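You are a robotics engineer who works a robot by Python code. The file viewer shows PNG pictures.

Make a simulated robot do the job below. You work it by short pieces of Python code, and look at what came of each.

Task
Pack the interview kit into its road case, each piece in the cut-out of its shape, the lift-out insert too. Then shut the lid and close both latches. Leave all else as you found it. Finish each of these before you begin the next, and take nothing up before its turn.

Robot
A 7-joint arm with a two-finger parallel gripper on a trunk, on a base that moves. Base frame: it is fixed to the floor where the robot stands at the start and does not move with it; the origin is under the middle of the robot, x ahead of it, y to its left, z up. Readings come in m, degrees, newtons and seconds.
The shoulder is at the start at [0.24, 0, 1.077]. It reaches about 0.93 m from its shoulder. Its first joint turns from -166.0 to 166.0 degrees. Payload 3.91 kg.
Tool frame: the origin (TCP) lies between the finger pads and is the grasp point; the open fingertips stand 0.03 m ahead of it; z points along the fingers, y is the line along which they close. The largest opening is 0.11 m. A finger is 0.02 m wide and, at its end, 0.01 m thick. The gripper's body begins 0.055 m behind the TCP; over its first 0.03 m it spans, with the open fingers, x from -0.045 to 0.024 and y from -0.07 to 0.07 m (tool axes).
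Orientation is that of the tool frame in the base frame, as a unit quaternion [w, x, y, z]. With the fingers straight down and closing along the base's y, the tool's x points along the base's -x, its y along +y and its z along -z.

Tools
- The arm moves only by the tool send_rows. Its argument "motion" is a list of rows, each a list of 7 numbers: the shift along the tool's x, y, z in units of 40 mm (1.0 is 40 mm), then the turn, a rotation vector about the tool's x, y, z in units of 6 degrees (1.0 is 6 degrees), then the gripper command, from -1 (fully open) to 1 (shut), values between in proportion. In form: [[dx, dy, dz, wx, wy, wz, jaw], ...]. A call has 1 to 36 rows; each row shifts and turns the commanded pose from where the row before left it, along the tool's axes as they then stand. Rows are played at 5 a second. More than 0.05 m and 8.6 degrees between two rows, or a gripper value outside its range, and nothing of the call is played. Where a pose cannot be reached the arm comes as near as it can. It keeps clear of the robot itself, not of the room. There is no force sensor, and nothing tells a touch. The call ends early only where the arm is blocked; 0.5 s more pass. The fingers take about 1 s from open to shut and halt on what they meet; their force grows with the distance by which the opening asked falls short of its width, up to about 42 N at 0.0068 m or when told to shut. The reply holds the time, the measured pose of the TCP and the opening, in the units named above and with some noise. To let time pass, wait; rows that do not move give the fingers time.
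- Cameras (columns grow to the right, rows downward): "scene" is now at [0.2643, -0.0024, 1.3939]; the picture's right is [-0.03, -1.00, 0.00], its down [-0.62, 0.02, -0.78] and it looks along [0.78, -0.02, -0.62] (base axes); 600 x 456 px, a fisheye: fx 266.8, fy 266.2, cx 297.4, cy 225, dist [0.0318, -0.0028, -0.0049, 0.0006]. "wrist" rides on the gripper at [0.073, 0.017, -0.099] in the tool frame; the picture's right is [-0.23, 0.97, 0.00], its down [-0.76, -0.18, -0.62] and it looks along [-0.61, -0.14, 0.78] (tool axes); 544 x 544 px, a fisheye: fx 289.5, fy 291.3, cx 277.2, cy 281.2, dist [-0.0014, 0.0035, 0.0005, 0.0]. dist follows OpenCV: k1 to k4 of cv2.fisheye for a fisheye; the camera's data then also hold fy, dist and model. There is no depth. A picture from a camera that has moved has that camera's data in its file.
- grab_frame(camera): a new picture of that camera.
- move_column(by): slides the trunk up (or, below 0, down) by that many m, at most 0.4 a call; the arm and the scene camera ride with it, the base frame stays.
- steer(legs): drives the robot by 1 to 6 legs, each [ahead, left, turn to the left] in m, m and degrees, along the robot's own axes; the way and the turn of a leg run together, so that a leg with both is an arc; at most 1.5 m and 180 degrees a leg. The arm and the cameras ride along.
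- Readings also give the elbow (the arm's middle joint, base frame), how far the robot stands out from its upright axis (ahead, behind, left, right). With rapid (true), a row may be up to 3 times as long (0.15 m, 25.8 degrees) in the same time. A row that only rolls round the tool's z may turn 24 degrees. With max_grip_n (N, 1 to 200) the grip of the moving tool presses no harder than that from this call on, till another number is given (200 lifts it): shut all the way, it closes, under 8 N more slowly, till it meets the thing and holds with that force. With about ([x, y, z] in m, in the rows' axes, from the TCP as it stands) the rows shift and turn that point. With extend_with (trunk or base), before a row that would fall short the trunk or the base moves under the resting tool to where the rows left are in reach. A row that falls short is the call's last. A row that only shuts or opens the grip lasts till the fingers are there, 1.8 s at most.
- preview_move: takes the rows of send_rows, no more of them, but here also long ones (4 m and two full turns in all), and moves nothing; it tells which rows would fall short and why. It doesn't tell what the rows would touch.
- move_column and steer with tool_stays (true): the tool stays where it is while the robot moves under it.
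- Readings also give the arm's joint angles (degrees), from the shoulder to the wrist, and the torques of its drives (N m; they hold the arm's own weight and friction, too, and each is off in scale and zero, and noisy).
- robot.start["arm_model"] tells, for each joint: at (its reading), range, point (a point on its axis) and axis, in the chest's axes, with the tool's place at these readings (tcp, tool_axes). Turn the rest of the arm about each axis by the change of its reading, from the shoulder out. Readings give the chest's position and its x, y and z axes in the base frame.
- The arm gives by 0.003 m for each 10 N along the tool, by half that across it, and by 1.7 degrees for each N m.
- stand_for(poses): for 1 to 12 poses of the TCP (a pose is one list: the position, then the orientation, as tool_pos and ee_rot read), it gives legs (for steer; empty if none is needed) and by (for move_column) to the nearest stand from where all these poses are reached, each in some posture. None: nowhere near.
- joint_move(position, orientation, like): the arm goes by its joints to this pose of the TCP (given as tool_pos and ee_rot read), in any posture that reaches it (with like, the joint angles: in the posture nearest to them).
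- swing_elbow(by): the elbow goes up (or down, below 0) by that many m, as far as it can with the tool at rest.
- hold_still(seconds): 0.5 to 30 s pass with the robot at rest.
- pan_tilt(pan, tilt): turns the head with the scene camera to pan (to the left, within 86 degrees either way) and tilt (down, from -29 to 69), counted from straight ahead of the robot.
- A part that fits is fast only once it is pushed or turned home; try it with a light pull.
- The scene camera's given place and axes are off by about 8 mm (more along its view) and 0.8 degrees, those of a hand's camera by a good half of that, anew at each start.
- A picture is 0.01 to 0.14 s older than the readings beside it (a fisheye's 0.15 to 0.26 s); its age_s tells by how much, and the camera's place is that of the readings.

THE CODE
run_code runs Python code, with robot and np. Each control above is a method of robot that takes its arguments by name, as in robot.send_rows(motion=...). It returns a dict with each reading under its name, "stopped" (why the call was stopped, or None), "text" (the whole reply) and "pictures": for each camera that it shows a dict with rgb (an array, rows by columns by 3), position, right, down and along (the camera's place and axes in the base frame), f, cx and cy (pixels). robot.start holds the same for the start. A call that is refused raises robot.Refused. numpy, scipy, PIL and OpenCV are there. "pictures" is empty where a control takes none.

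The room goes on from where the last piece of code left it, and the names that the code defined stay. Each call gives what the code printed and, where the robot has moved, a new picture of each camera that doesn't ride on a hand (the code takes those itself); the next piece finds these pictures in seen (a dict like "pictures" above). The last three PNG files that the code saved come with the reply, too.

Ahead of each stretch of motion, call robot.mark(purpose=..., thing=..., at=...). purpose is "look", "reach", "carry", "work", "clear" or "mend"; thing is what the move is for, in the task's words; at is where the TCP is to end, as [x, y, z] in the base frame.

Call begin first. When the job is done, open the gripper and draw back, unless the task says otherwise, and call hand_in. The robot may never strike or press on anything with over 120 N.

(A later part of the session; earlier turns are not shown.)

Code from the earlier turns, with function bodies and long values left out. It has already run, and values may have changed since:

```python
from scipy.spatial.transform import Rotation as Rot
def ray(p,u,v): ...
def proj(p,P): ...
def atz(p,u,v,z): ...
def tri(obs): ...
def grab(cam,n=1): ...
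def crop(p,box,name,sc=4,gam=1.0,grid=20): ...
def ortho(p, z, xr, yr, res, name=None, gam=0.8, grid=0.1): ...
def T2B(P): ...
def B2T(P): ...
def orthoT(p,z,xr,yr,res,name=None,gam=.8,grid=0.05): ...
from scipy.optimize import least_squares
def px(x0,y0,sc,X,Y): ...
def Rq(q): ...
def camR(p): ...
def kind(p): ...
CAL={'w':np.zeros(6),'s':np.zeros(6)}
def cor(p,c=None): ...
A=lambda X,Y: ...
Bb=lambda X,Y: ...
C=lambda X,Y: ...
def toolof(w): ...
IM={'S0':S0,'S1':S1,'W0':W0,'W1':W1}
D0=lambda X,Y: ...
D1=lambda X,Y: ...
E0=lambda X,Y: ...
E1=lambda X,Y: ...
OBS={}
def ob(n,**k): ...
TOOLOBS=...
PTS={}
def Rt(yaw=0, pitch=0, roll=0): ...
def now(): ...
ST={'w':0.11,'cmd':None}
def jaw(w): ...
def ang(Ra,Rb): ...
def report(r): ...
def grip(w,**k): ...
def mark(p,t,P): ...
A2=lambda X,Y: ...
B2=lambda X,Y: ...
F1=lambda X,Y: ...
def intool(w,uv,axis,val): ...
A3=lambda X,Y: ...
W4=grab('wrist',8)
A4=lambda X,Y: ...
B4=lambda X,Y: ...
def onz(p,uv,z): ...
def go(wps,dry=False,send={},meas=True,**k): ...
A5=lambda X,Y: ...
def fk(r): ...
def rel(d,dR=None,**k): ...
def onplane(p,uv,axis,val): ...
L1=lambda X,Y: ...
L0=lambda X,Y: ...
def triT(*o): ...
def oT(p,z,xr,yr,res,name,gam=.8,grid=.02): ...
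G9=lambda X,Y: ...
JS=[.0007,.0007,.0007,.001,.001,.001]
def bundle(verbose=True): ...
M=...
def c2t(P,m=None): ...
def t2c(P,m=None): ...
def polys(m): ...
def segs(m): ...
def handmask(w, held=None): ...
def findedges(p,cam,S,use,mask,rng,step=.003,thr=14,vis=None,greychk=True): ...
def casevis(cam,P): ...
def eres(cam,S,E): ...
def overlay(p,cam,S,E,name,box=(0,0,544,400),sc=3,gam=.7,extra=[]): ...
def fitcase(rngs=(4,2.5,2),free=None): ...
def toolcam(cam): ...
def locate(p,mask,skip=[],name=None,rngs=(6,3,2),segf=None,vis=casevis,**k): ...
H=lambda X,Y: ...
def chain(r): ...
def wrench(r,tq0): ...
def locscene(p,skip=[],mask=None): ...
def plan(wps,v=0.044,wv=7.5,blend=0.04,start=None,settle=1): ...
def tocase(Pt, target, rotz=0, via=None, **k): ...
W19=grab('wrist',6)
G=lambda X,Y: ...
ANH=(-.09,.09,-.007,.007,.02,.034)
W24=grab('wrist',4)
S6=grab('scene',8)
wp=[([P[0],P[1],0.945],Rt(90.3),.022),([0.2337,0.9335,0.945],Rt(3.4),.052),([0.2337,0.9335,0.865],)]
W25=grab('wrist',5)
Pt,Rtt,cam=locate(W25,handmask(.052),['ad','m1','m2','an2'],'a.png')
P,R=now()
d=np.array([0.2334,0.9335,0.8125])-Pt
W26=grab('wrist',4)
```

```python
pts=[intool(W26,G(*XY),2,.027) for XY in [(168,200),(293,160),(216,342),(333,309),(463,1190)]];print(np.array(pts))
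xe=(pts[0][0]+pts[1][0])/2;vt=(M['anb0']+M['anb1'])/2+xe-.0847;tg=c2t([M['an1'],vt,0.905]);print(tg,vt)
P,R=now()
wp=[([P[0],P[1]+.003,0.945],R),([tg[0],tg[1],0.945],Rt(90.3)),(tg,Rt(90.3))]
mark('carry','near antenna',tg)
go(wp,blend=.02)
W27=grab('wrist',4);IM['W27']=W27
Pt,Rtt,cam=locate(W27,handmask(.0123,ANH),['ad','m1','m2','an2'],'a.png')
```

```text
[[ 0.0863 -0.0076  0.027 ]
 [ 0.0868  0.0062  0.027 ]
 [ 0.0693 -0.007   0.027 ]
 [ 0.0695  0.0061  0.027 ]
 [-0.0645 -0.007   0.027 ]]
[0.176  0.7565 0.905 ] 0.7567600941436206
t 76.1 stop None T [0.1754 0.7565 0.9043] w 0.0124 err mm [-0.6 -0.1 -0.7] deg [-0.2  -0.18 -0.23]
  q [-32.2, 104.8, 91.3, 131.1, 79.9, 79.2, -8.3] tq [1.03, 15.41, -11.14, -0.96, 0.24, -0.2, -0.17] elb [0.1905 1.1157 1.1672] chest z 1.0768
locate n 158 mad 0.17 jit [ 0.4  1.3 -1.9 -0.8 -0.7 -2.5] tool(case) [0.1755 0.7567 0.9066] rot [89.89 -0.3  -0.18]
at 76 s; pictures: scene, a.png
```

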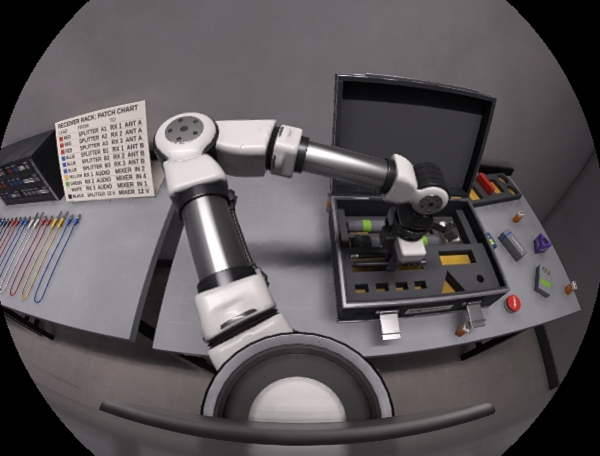

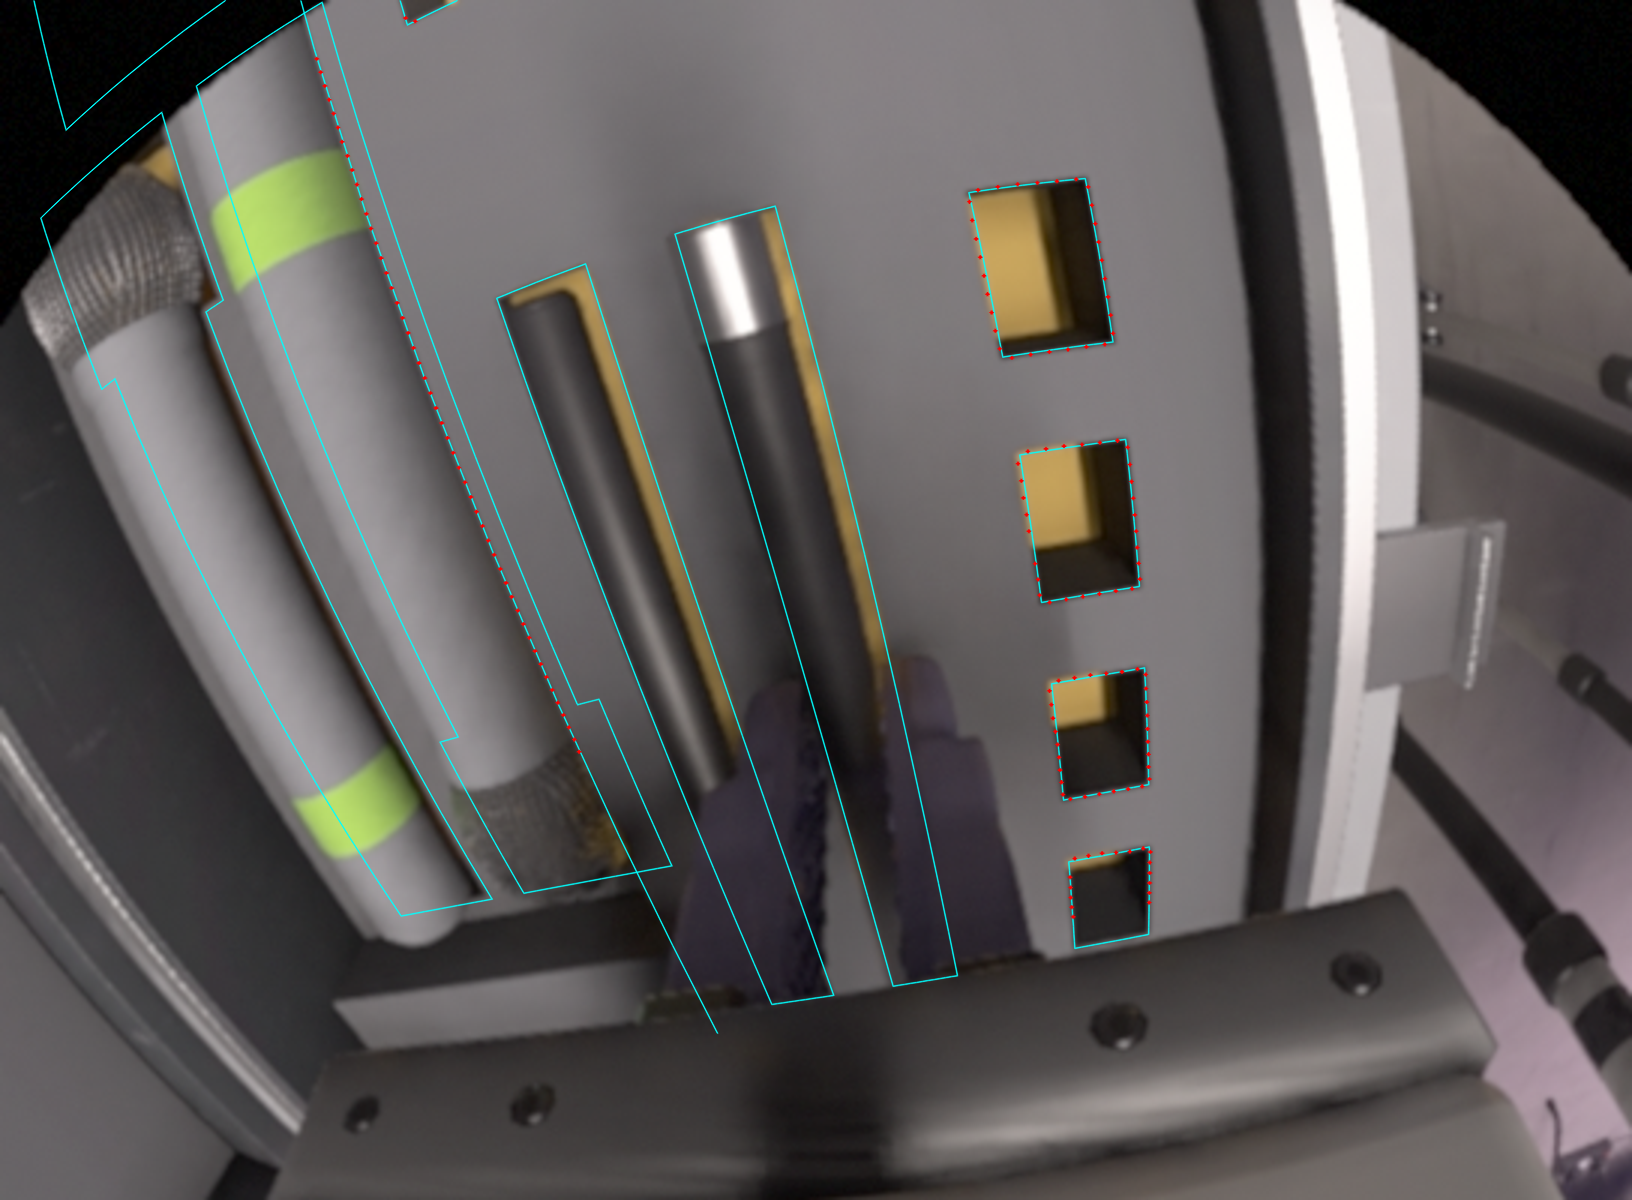

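```python
rel([.0003,0,-.0082],v=.008,settle=0)
mark('clear','near antenna',[0.176,0.7565,0.897])
grip(0.021)
W28=grab('wrist',4);IM['W28']=W28
Pt,Rtt,cam=locate(W28,handmask(.021,ANH),['ad','m1','m2','an2'],'a.png',box=(150,40,400,350),sc=4)
# barrel
Bq=lambda X,Y:px(385,135,10,X,Y)
cm=cor(W19);b0=onz(W19,Bq(228,350),.777);print('base',b0)
for z in(.835,.84,.845,.85):print(z,onz(W19,Bq(497,572),z))
print('lid corner',[onplane(W19,Bq(551,612),1,v) for v in(.8725,)],[onplane(W19,Bq(557,738),1,v) for v in(.8725,)])
print('lid rim corner',onplane(W19,H(1328,738),1,.8725),onplane(W19,H(1632,965),1,.8725),onplane(W19,H(1632,735),1,.8725), onz(W19,Bq(187,692),.777))
```

```text
t 76.8 stop None T [0.175  0.7559 0.8953] w 0.0124 err mm [-0.7 -0.6 -0.8] deg [-0.12  0.04 -0.04]
  q [-32.0, 104.3, 92.5, 131.2, 81.1, 78.6, -8.6] tq [1.77, 15.13, -10.62, -0.8, 0.21, -0.21, -0.18] elb [0.193  1.1125 1.1676] chest z 1.0768
t 77.6 stop None T [0.1749 0.757  0.8953] w 0.0215 err mm [-0.8  0.5 -0.8] deg [-0.05 -0.18  0.57]
  q [-32.0, 104.4, 92.5, 131.3, 81.0, 78.6, -9.1] tq [1.39, 15.89, -10.42, -0.61, 0.13, -0.11, -0.14] elb [0.1912 1.113  1.1674] chest z 1.0768
locate n 146 mad 0.25 jit [ 0.1 -0.3 -0.5 -0.5 -2.9 -0.8] tool(case) [0.1755 0.7567 0.8955] rot [90.3  -0.51 -0.26]
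base [0.4264 0.8643 0.777 ]
0.835 [0.4222 0.859  0.835 ]
0.84 [0.4246 0.8616 0.84  ]
0.845 [0.427  0.8642 0.845 ]
0.85 [0.4294 0.8668 0.85  ]
lid corner [array([0.4354, 0.8725, 0.8714])] [array([0.4246, 0.8725, 0.8736])]
lid rim corner [0.3927 0.8725 0.8828] [0.4302 0.8725 1.0105] [0.4641 0.8725 0.9914] [0.3842 0.8709 0.777 ]
at 78 s; pictures: scene, a.png
```

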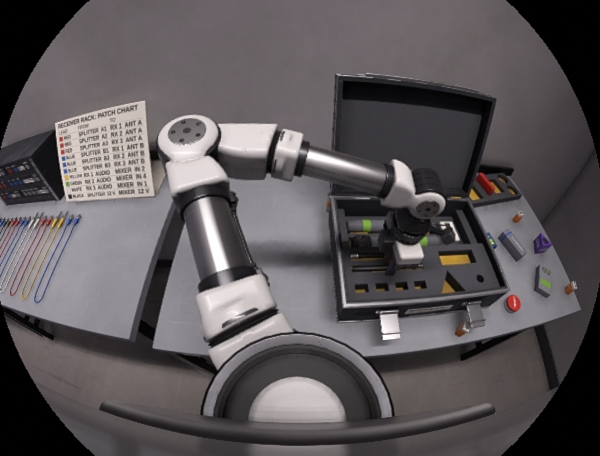

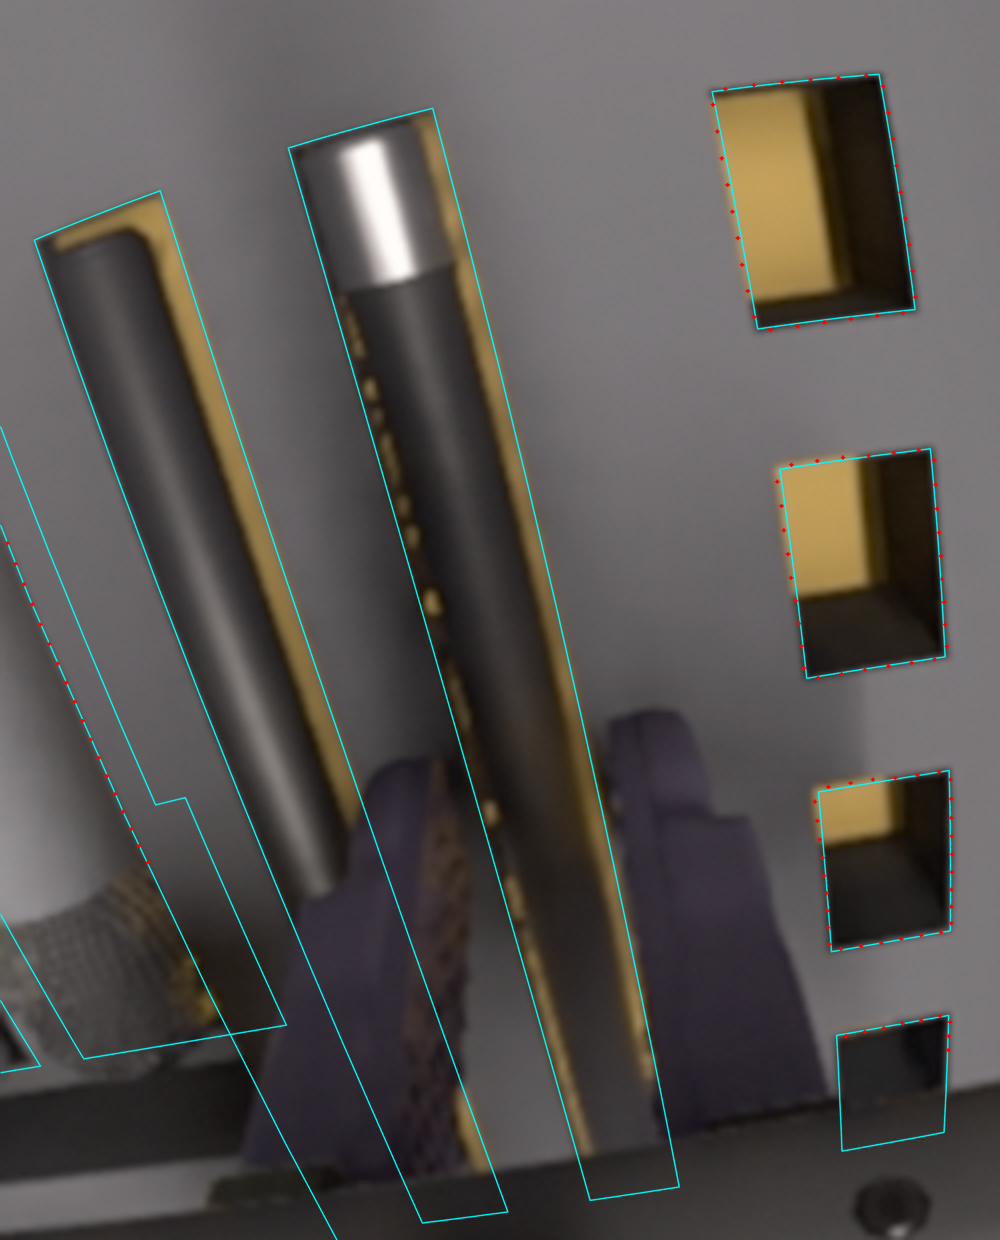

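```python
RB=Rt(90,0,-50);GB=np.array([.4264,.8643,.837]);TB=GB-.022*RB[:,2]
P,R=now()
wp=[([P[0],P[1],0.945],Rt(90.3),.021),([0.31,0.96,0.955],Rt(90,0,-22),.038),([TB[0],TB[1]+.075,TB[2]+.035],Rt(90,0,-46)),(TB+[0,.04,.008],RB)]
go(wp+[(TB,RB)],dry=True)
mark('reach','barrel adapter behind the case',TB)
go(wp,blend=.03)
W29=grab('wrist',5);IM['W29']=W29
def cyl(c,r,z0,z1,n=16):
    S=[]
    for z in(z0,z1):
        p=[[c[0]+r*np.cos(t),c[1]+r*np.sin(t),z] for t in np.arange(n+1)*2*np.pi/n];S+=[[p[i],p[i+1]] for i in range(n)]
    return T2B(np.array(S))
overlay(W29,cor(W29),cyl(GB,.0095,.777,.845),None,'a.png')
```

```text
15 every row is in reach
t 80.5 stop None T [0.4284 0.9204 0.8619] w 0.0385 err mm [ 2.  -0.7  2.8] deg [ 0.24  0.25 -0.5 ]
  q [-55.3, 69.9, 81.0, 86.4, 66.3, 74.2, 65.5] tq [1.14, 20.31, -11.29, 4.69, -0.51, -0.62, -0.17] elb [0.0977 1.2223 0.9616] chest z 1.079
at 81 s; pictures: scene, a.png
```

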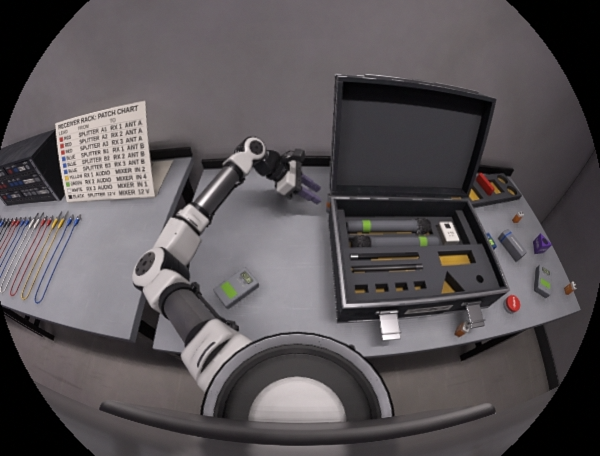

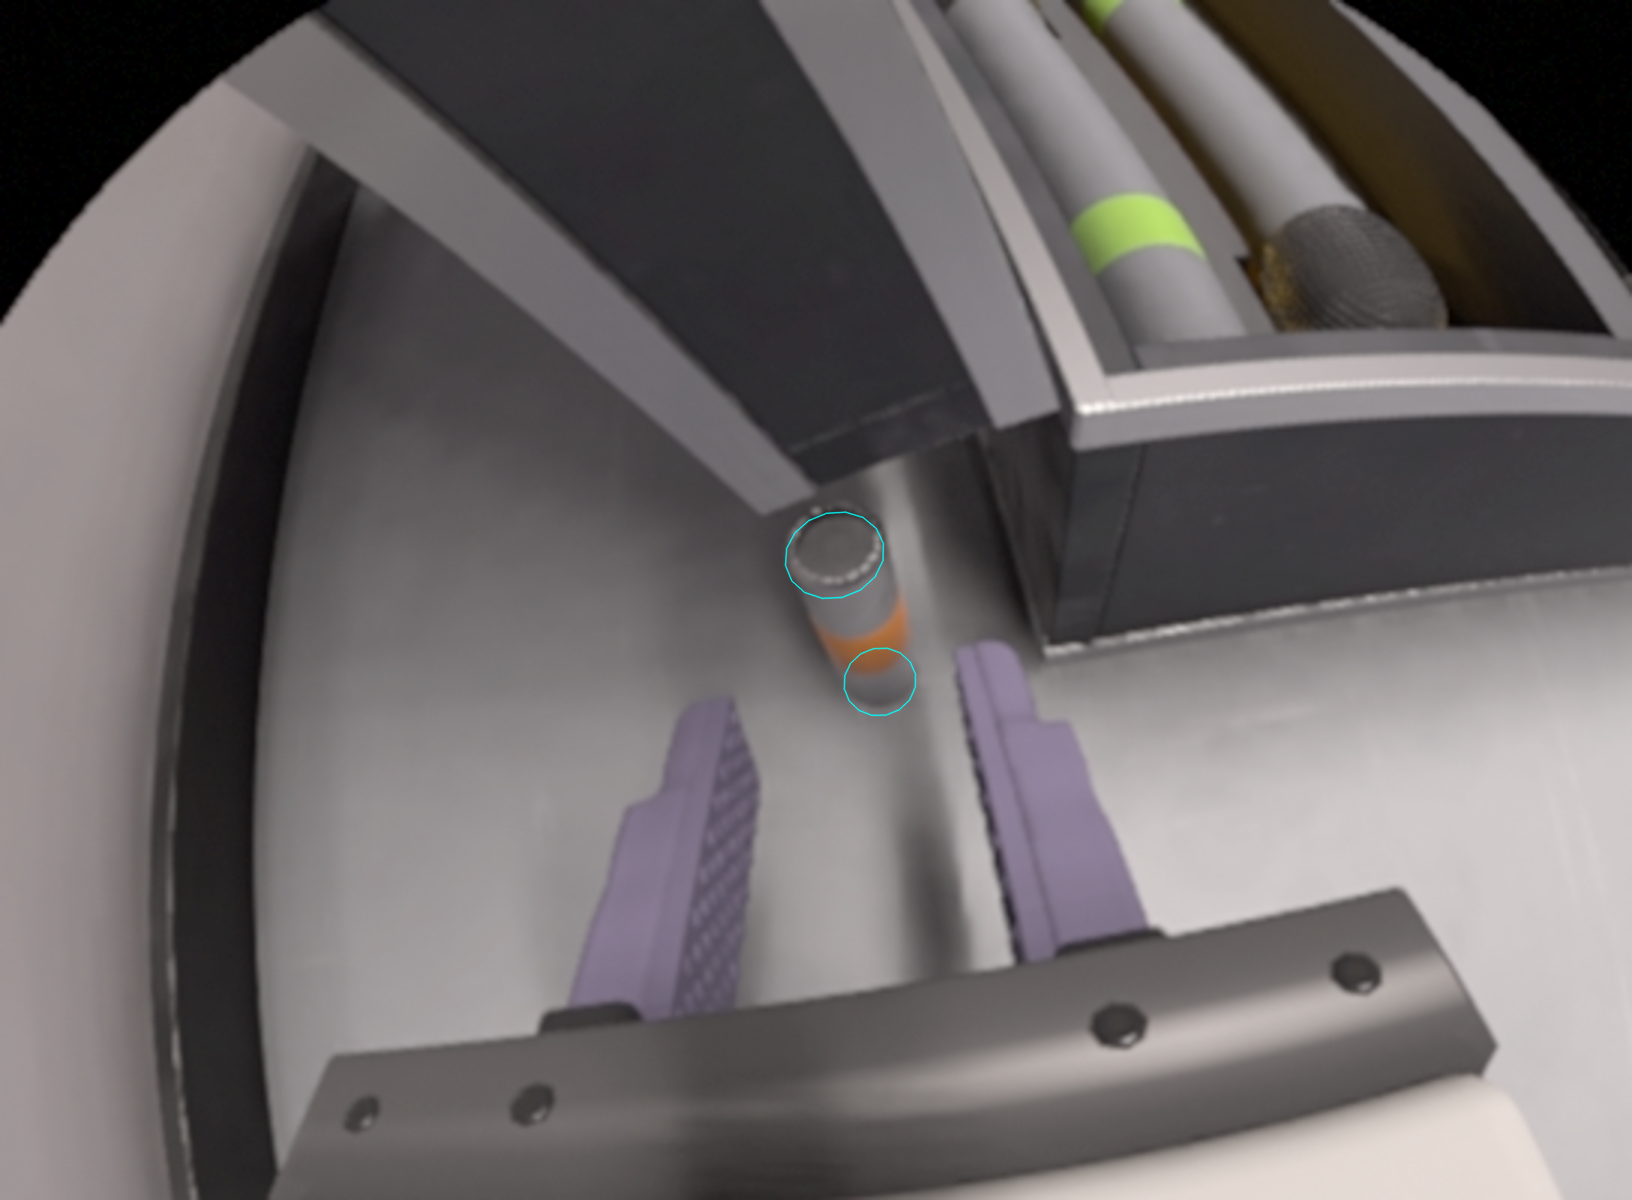

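```python
crop(W29,(245,150,325,250),'b.png',10,.7,10);
X,res=triT((W19,Bq(497,572)),(W29,H(836,545)));print(X,res)
print(onz(W29,H(836,545),.845),onz(W29,H(880,708),.777))
```

```text
[0.4259 0.8624 0.8433] [[0.8, 0.2], [0.1, 1.4]]
[0.4257 0.8625 0.845 ] [0.4275 0.8717 0.777 ]
at 81 s; pictures: b.png
```

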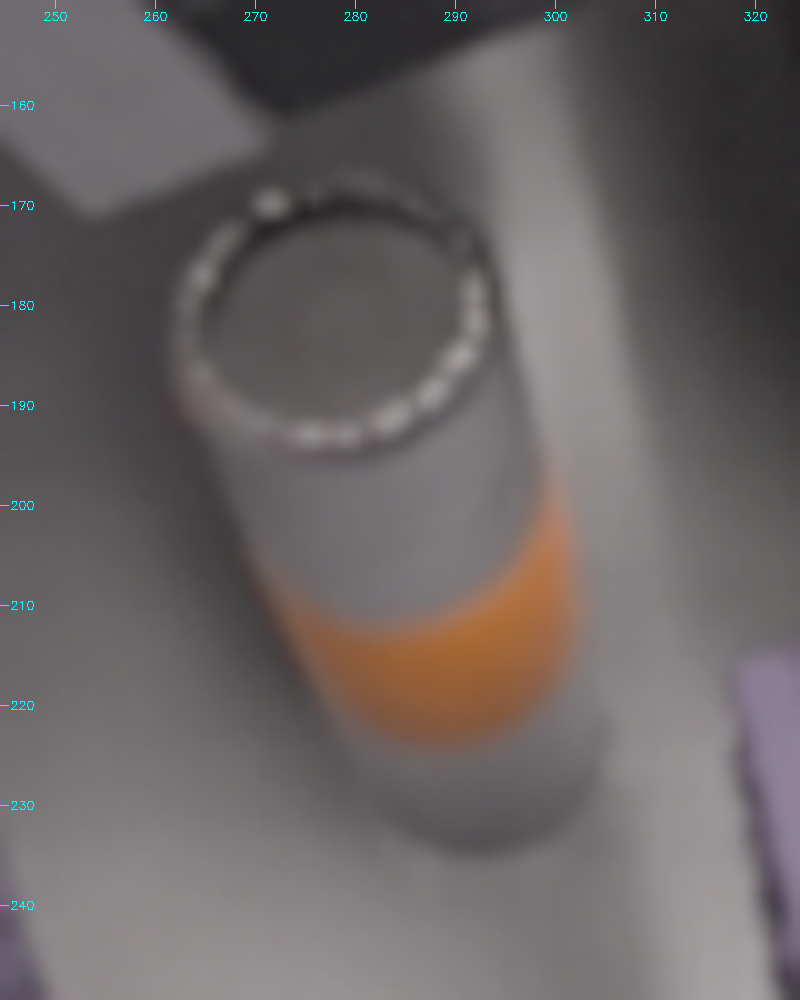

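```python
GB=np.array([.4262,.8622,.8355]);TB=GB-.022*RB[:,2]
go([(TB,RB)],v=.018)
W30=grab('wrist',3)
for y in (0,): print('top centre in tool',[intool(W30,proj(cor(W30),T2B([.4262,.8622,.8435])),1,0)])
overlay(W30,cor(W30),cyl(GB,.0095,.777,.8435),None,'a.png',box=(200,150,380,330),sc=6)
```

```text
t 81.8 stop None T [0.4255 0.8787 0.847 ] w 0.0385 err mm [-0.7 -0.3 -2.7] deg [ 0.08 -0.06  0.04]
  q [-52.9, 68.6, 82.5, 88.5, 68.8, 69.7, 62.2] tq [1.71, 20.25, -11.86, 5.0, -0.47, -0.78, -0.2] elb [0.1074 1.2065 0.9515] chest z 1.079
top centre in tool [array([0.0109, 0.    , 0.01  ])]
at 82 s; pictures: scene, a.png
```

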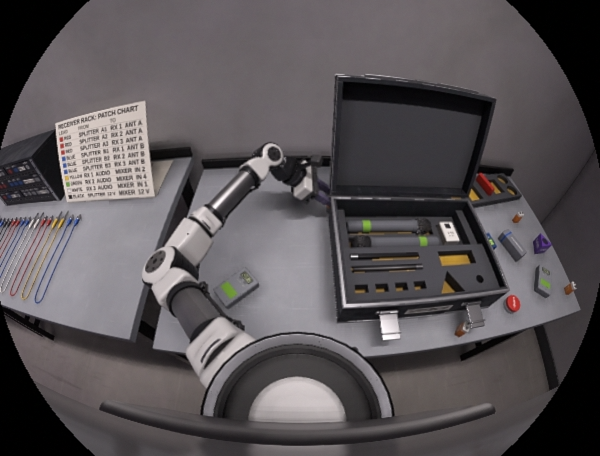

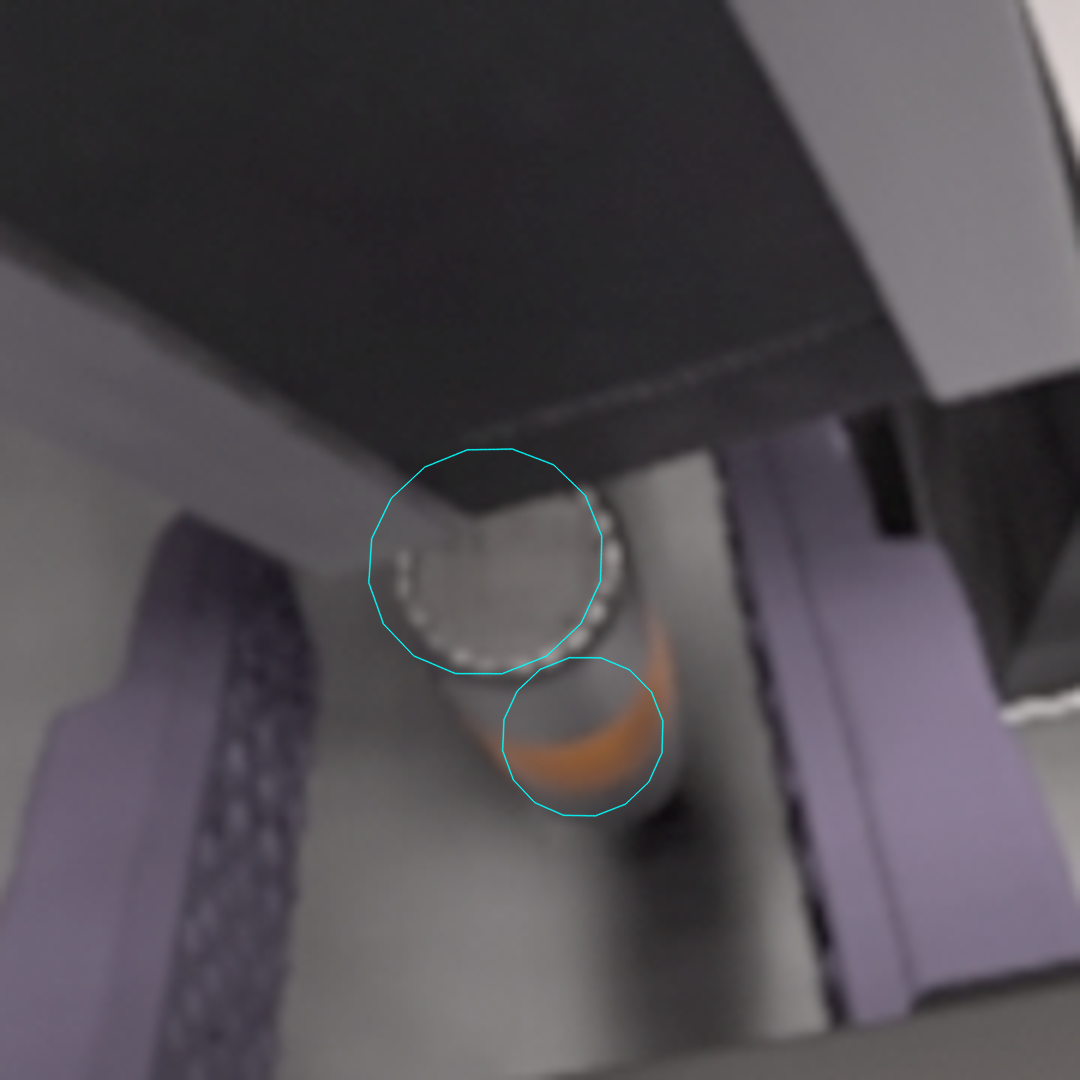

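```python
grip(0)
P,R=now();W31=grab('wrist',3)
GT=R.T@(np.array([.4255,.8622,.8435])-P);GT[1]=0;UP=R.T@np.array([0,0,1.]);print('top in tool',GT,UP)
RH=Rot.from_euler('z',-15,degrees=True).as_matrix()@R
hole=c2t([M['ha'],M['hb'],M['ZF']+.0665+.010]);TH_=hole-RH@GT
wp=[(P+[0,.012,.005],R),(P+[0,.055,.012],R),(P+[-.06,.075,.09],R),([.27,.92,.985],R),(TH_+[0.01,.04,.035],RH),(TH_,RH)]
go(wp,dry=True)
mark('carry','barrel adapter',TH_)
go(wp,blend=.02,v=.04)
W32=grab('wrist',5);IM['W32']=W32
BAH=(-.05,.02,-.01,.01,.0,.062)
Pt,Rtt,cam=locate(W32,handmask(.019,BAH),['ad','m1','m2','an1','an2'],'a.png')
```

```text
t 84.0 stop None T [0.4255 0.8786 0.8468] w 0.0183 err mm [-0.7 -0.4 -2.9] deg [ 0.09 -0.04  0.05]
  q [-52.9, 68.6, 82.5, 88.5, 68.9, 69.7, 62.2] tq [1.86, 20.54, -11.88, 4.63, -0.57, -0.65, -0.12] elb [0.1074 1.2065 0.9515] chest z 1.079
top in tool [0.0081 0.     0.0147] [ 0.765  -0.0007 -0.644 ]
19 every row is in reach
t 88.3 stop None T [0.1384 0.5288 0.9433] w 0.0183 err mm [ 2.  -2.6  1.5] deg [-0.02 -0.06  0.16]
  q [-18.6, 85.0, 87.9, 121.8, 91.9, 44.6, 1.8] tq [1.16, 16.39, -12.69, 1.44, 0.21, -1.36, -0.23] elb [0.2282 1.0391 1.049 ] chest z 1.079
locate n 17 mad 0.13 jit [-0.   4.8  0.2 -0.2  0.1  0. ] tool(case) [0.1399 0.5335 0.9423] rot [ 80.01  11.19 -48.95]
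at 88 s; pictures: scene, a.png
```

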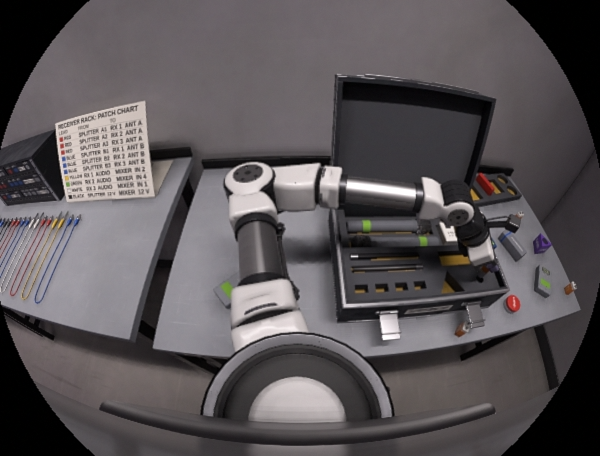

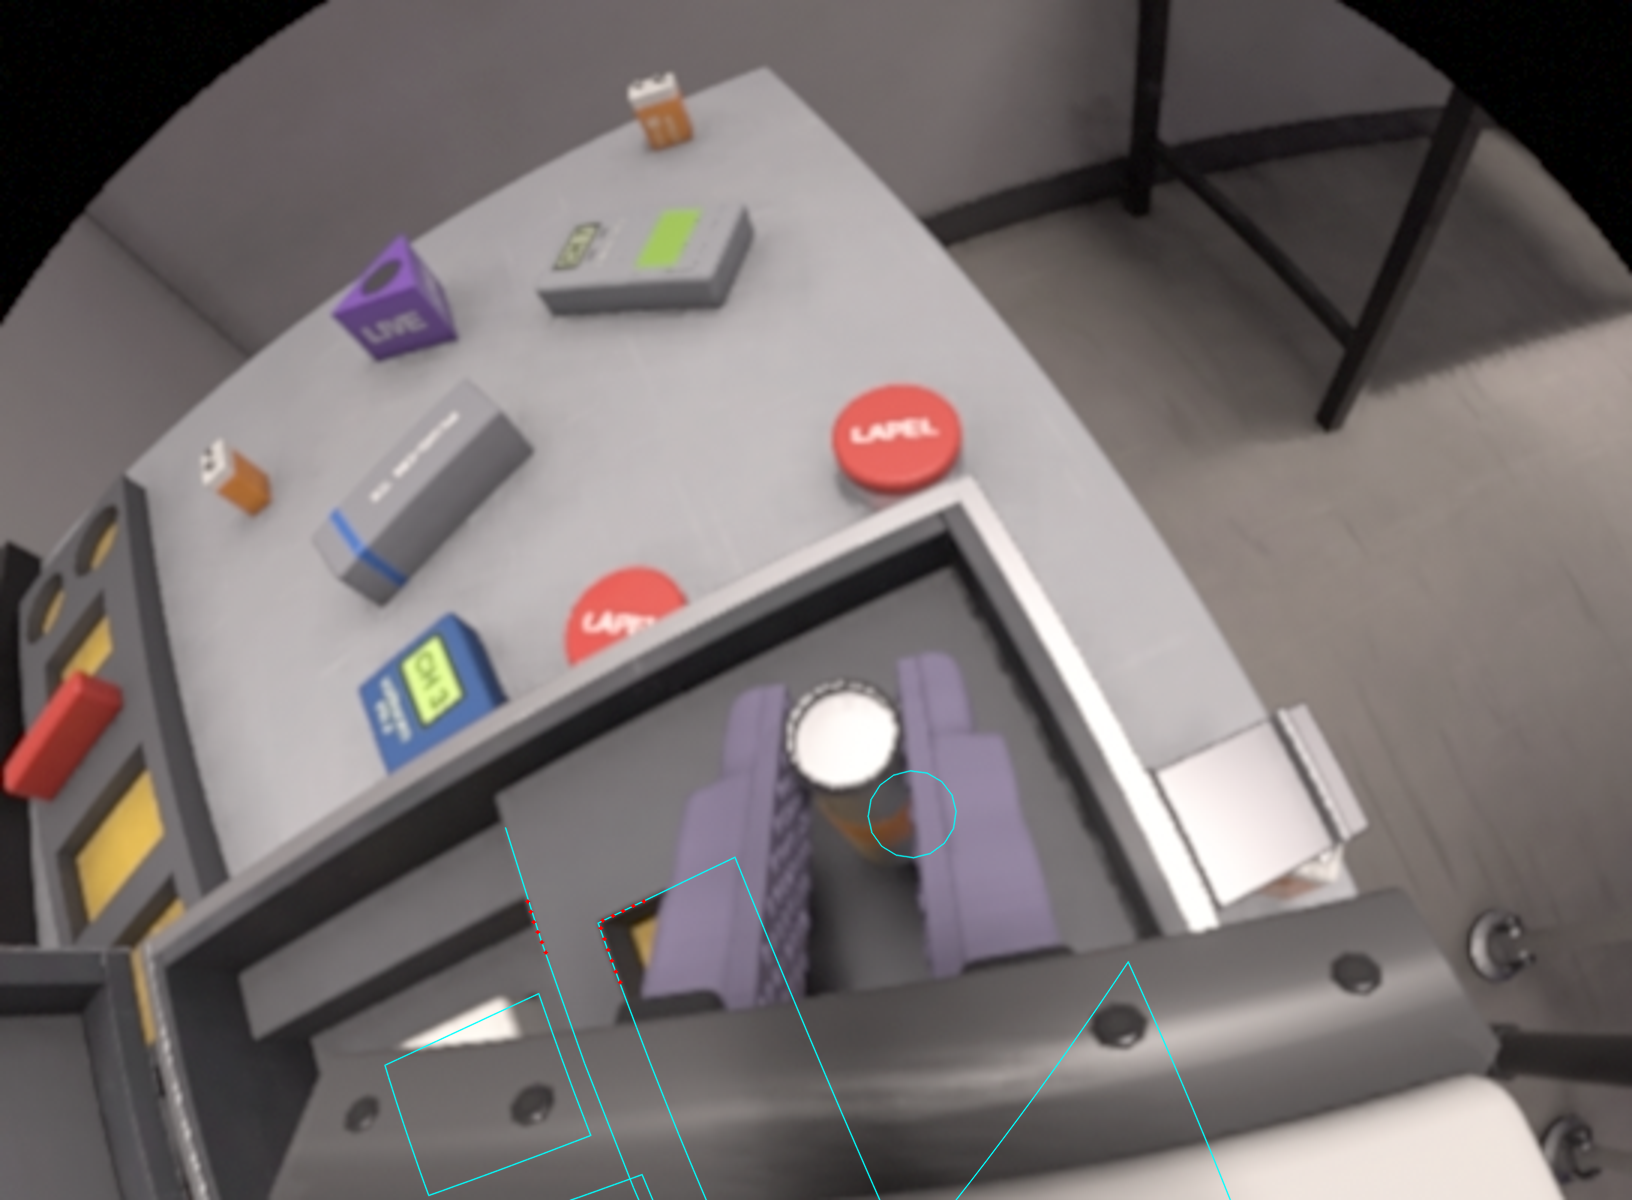

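```python
crop(W32,(90,150,340,350),'a.png',6,.7,10);
crop(W4,(0,80,170,330),'b.png',5,.8,10);
S7=grab('scene',12);IM['S7']=S7;crop(S7,(420,230,530,320),'c.png',10,.6,10);
```

```text
at 88 s; pictures: a.png, b.png, c.png
```

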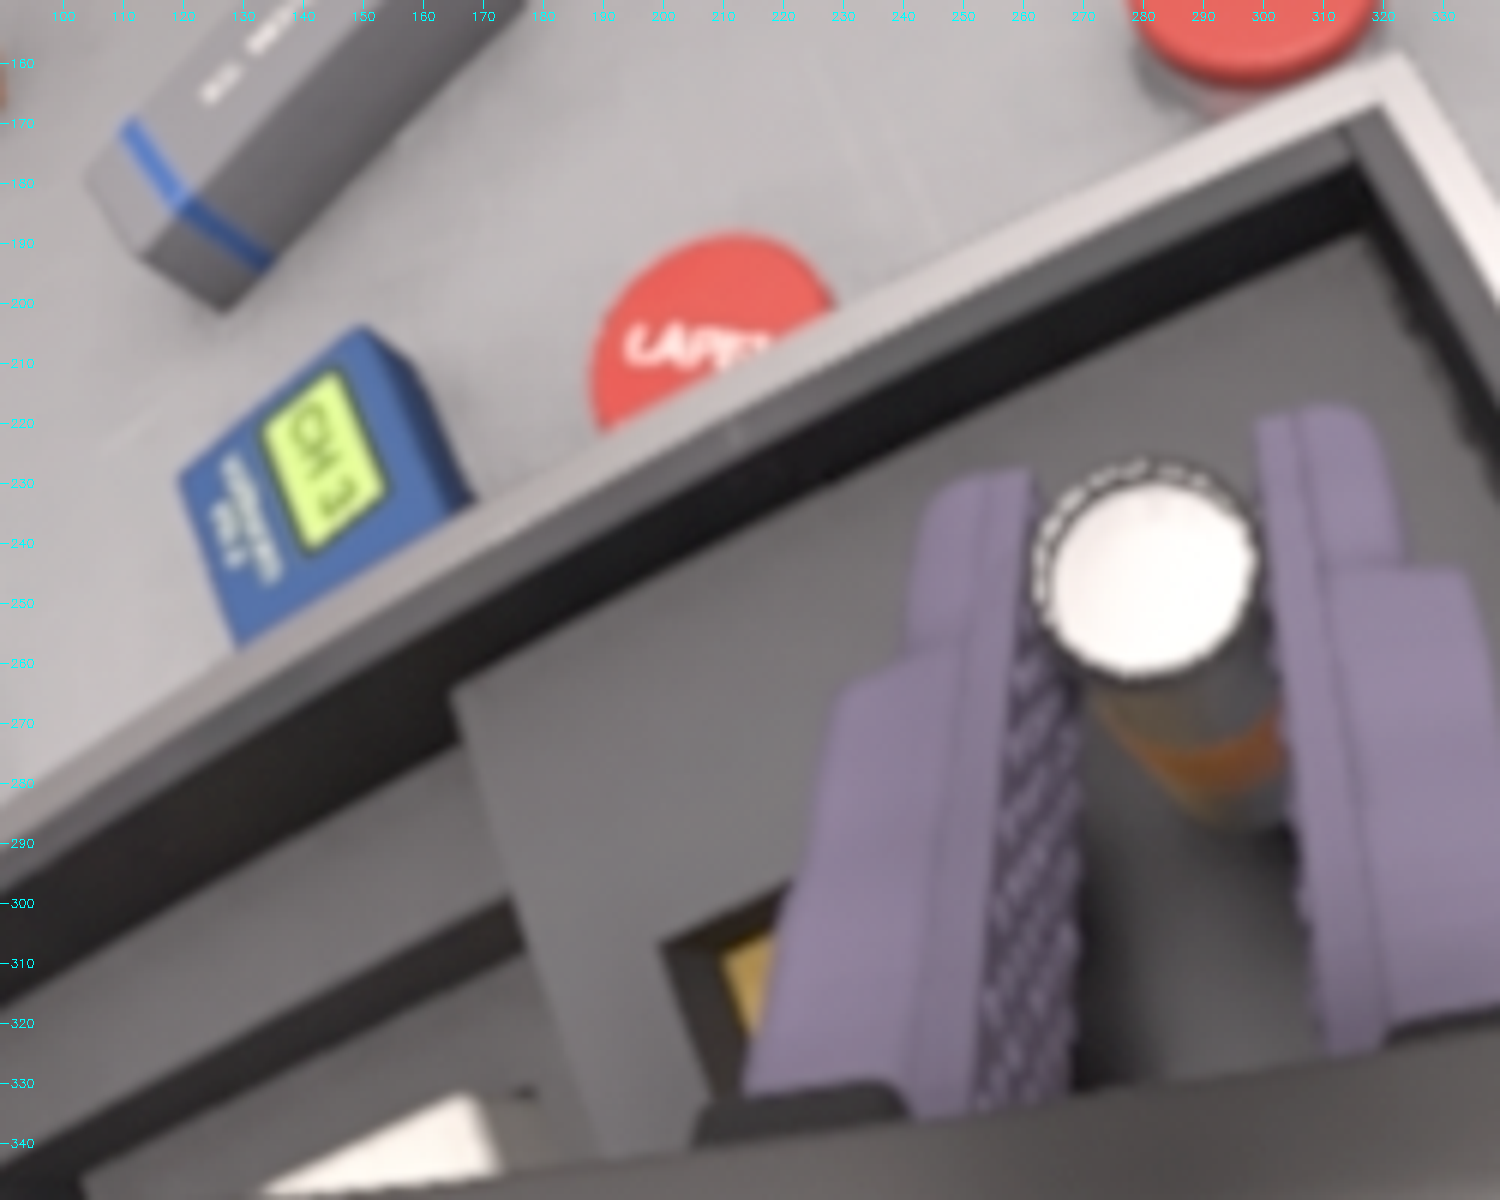

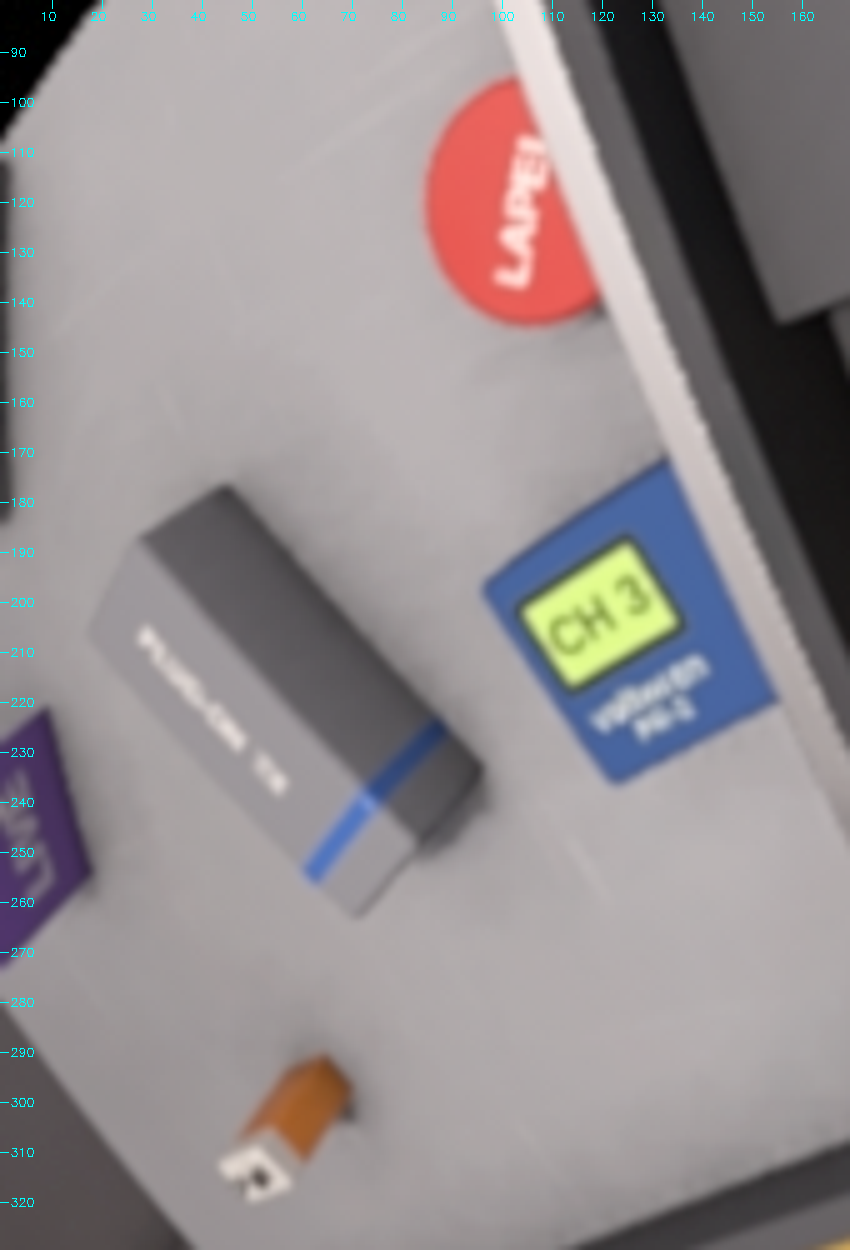

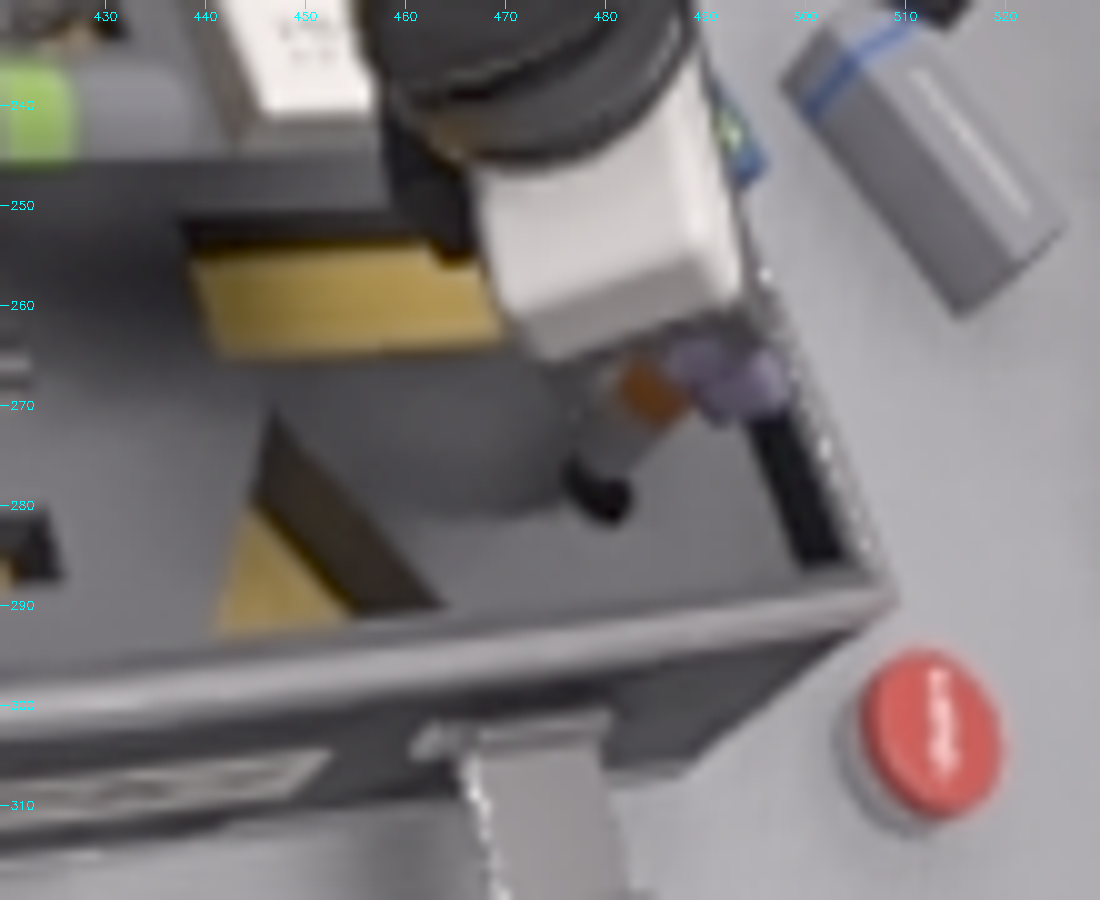

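```python
K1=lambda X,Y:px(90,150,6,X,Y);K2=lambda X,Y:px(0,80,5,X,Y)
ob('ffFR',W32=K1(447,694));ob('r2',W32=K1(659,945))
for n,a,b in [('bd1',(339,368),(519,611)),('bd2',(386,485),(627,540)),('bd3',(311,553),(682,625)),('bd4',(263,429),(573,692)),('bb1',(176,479),(617,788)),('bb2',(360,321),(481,588)),('ts1',(268,265),(440,727)),('ts2',(185,203),(371,802)),('ts3',(130,122),(310,876))]: ob(n,W32=K1(*a),W4=K2(*b))
ob('tFR',W32=H(768,66));ob('f1',W32=H(333,313));ob('f2',W32=H(404,236))
ob('h1',W32=H(636,270));ob('h2',W32=H(665,212));ob('h3',W32=H(702,208));ob('h4',W32=H(678,264))
ob('cBBL',W29=H(1042,659),W19=Bq(187,692));ob('lidO',W29=H(765,516),W19=Bq(551,612));ob('lidT',W29=H(816,492),W19=Bq(557,738));ob('barT',W29=H(836,543),W19=Bq(497,572))
CALOLD={k:v.copy() for k,v in CAL.items()};PTSOLD=dict(PTS)
def bundle(verbose=True):
    names=[n for n in OBS if len(OBS[n])>1]
    X0=[tri([(cor(IM[k]),*uv) for k,uv in OBS[n].items()])[0] for n in names]
    ims=sorted({k for n in names for k in OBS[n]})
    idx={k:[i for i,n in enumerate(names) if k in OBS[n]] for k in ims};UV={k:np.array([OBS[names[i]][k] for i in idx[k]]) for k in ims}
    def f(x,det=False):
        cw,cs=x[:6],x[6:12];fw=x[12];j=x[14:14+6*len(ims)].reshape(-1,6);X=x[14+6*len(ims):].reshape(-1,3)
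        cams={k:cor(IM[k],(cw if kind(IM[k])=='w' else cs)+j[i]) for i,k in enumerate(ims)}
        r=[];lab=[]
        for k in ims:
            r.append((proj(cams[k],X[idx[k]])-UV[k])/.45);lab+=[(names[i],k) for i in idx[k]]
        for k,kw,t,uv,sg in TOOLOBS:
            P,R=toolof(IM[kw]);t=np.array(t)*[fw,1,1]+[0,0,x[13]]
            r.append(((proj(cams[k] if k!=kw else cor(IM[k],cw),P+R@t)-uv)/sg)[None]);lab.append((tuple(t),k))
        r=np.concatenate(r)
        if det: return lab,r
        pr=[cw/[.004,.004,.008,.006,.006,.006],cs/[.005,.005,.01,.01,.01,.01],[(fw-1)/.05,x[13]/.005],(j/JS).ravel()]
        return np.concatenate([r.ravel()]+pr)
    x0=np.concatenate([CAL['w'],CAL['s'],[1,0],np.zeros(6*len(ims)),np.ravel(X0)])
    s=least_squares(f,x0,loss='soft_l1',f_scale=2,x_scale='jac',max_nfev=25)
    CAL['w']=s.x[:6];CAL['s']=s.x[6:12];sd=np.sqrt(np.diag(np.linalg.inv(s.jac.T@s.jac)))
    for n,P in zip(names,s.x[14+6*len(ims):].reshape(-1,3)):PTS[n]=P
    ST['jit']=dict(zip(ims,s.x[14:14+6*len(ims)].reshape(-1,6)))
    print('w',CAL['w'],'sd',sd[:6]);print('s',CAL['s'],'sd',sd[6:12],'fw,dz',s.x[12:14],sd[13],'cost',s.cost)
    if verbose:
        for l,r in zip(*f(s.x,True)):
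            if np.linalg.norm(r)>2.5:print('  res',l,r)
    return s
s=bundle();print({k:np.round(v*1e3,1).tolist() for k,v in ST['jit'].items()})
for n in ['ffFR','r2','r1','hole','apex','tFL','tFR','adNR','b1nl']:print(n,B2T(PTS[n]),B2T(PTSOLD[n]))
```

```text
w [-0.0025  0.0021 -0.0091 -0.0015 -0.0075 -0.0001] sd [0.0004 0.0006 0.0009 0.0016 0.0016 0.0013]
s [ 0.0044 -0.0062 -0.0044  0.012  -0.0093  0.0008] sd [0.0015 0.0021 0.0013 0.0028 0.0019 0.0015] fw,dz [ 0.9653 -0.0031] 0.0010061315473494105 cost 62.57331153432202
{'S0': [0.3, -0.2, -0.0, 0.1, -0.1, 0.2], 'S1': [-0.2, 0.1, 0.0, 0.1, 0.0, -0.2], 'W0': [0.3, 0.2, -0.8, -0.2, 0.1, -0.2], 'W1': [-0.2, 0.2, -0.1, 0.3, 0.2, 0.3], 'W19': [-0.1, -0.3, 0.1, 0.1, 0.1, -0.1], 'W2': [-0.5, -0.4, 0.2, -0.2, -0.4, 0.2], 'W29': [0.1, -0.2, -0.3, -0.0, 0.0, 0.1], 'W32': [-0.2, 0.8, -0.5, -0.1, -0.6, -0.4], 'W4': [0.1, -1.1, -0.7, 0.6, 0.6, 0.1], 'W5': [-0.7, -0.6, 0.6, 0.2, -0.4, -0.0], 'W6': [1.1, 1.1, 0.3, -0.3, 0.3, 0.1], 'W7': [-0.9, -0.4, -0.1, 0.1, -0.1, -0.2], 'W9': [-0.1, -0.2, 0.3, 0.0, -0.3, -0.0]}
ffFR [0.235  0.46   0.8674] [0.2358 0.4604 0.8642]
r2 [0.2168 0.5063 0.8652] [0.2175 0.5067 0.8616]
r1 [0.2161 0.613  0.8663] [0.2168 0.6133 0.8626]
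hole [0.1305 0.5145 0.8671] [0.1315 0.5146 0.8635]
apex [0.1598 0.6047 0.867 ] [0.1607 0.6049 0.8632]
tFL [-0.0041  1.3086  0.7799] [-0.0042  1.3085  0.7765]
tFR [0.0004 0.0095 0.7798] [0.004  0.0061 0.7732]
adNR [0.2673 0.505  0.8149] [0.2681 0.5053 0.8109]
b1nl [0.1186 0.838  0.8645] [0.1191 0.8383 0.8607]
at 88 s; pictures: none, as the robot has not moved
```

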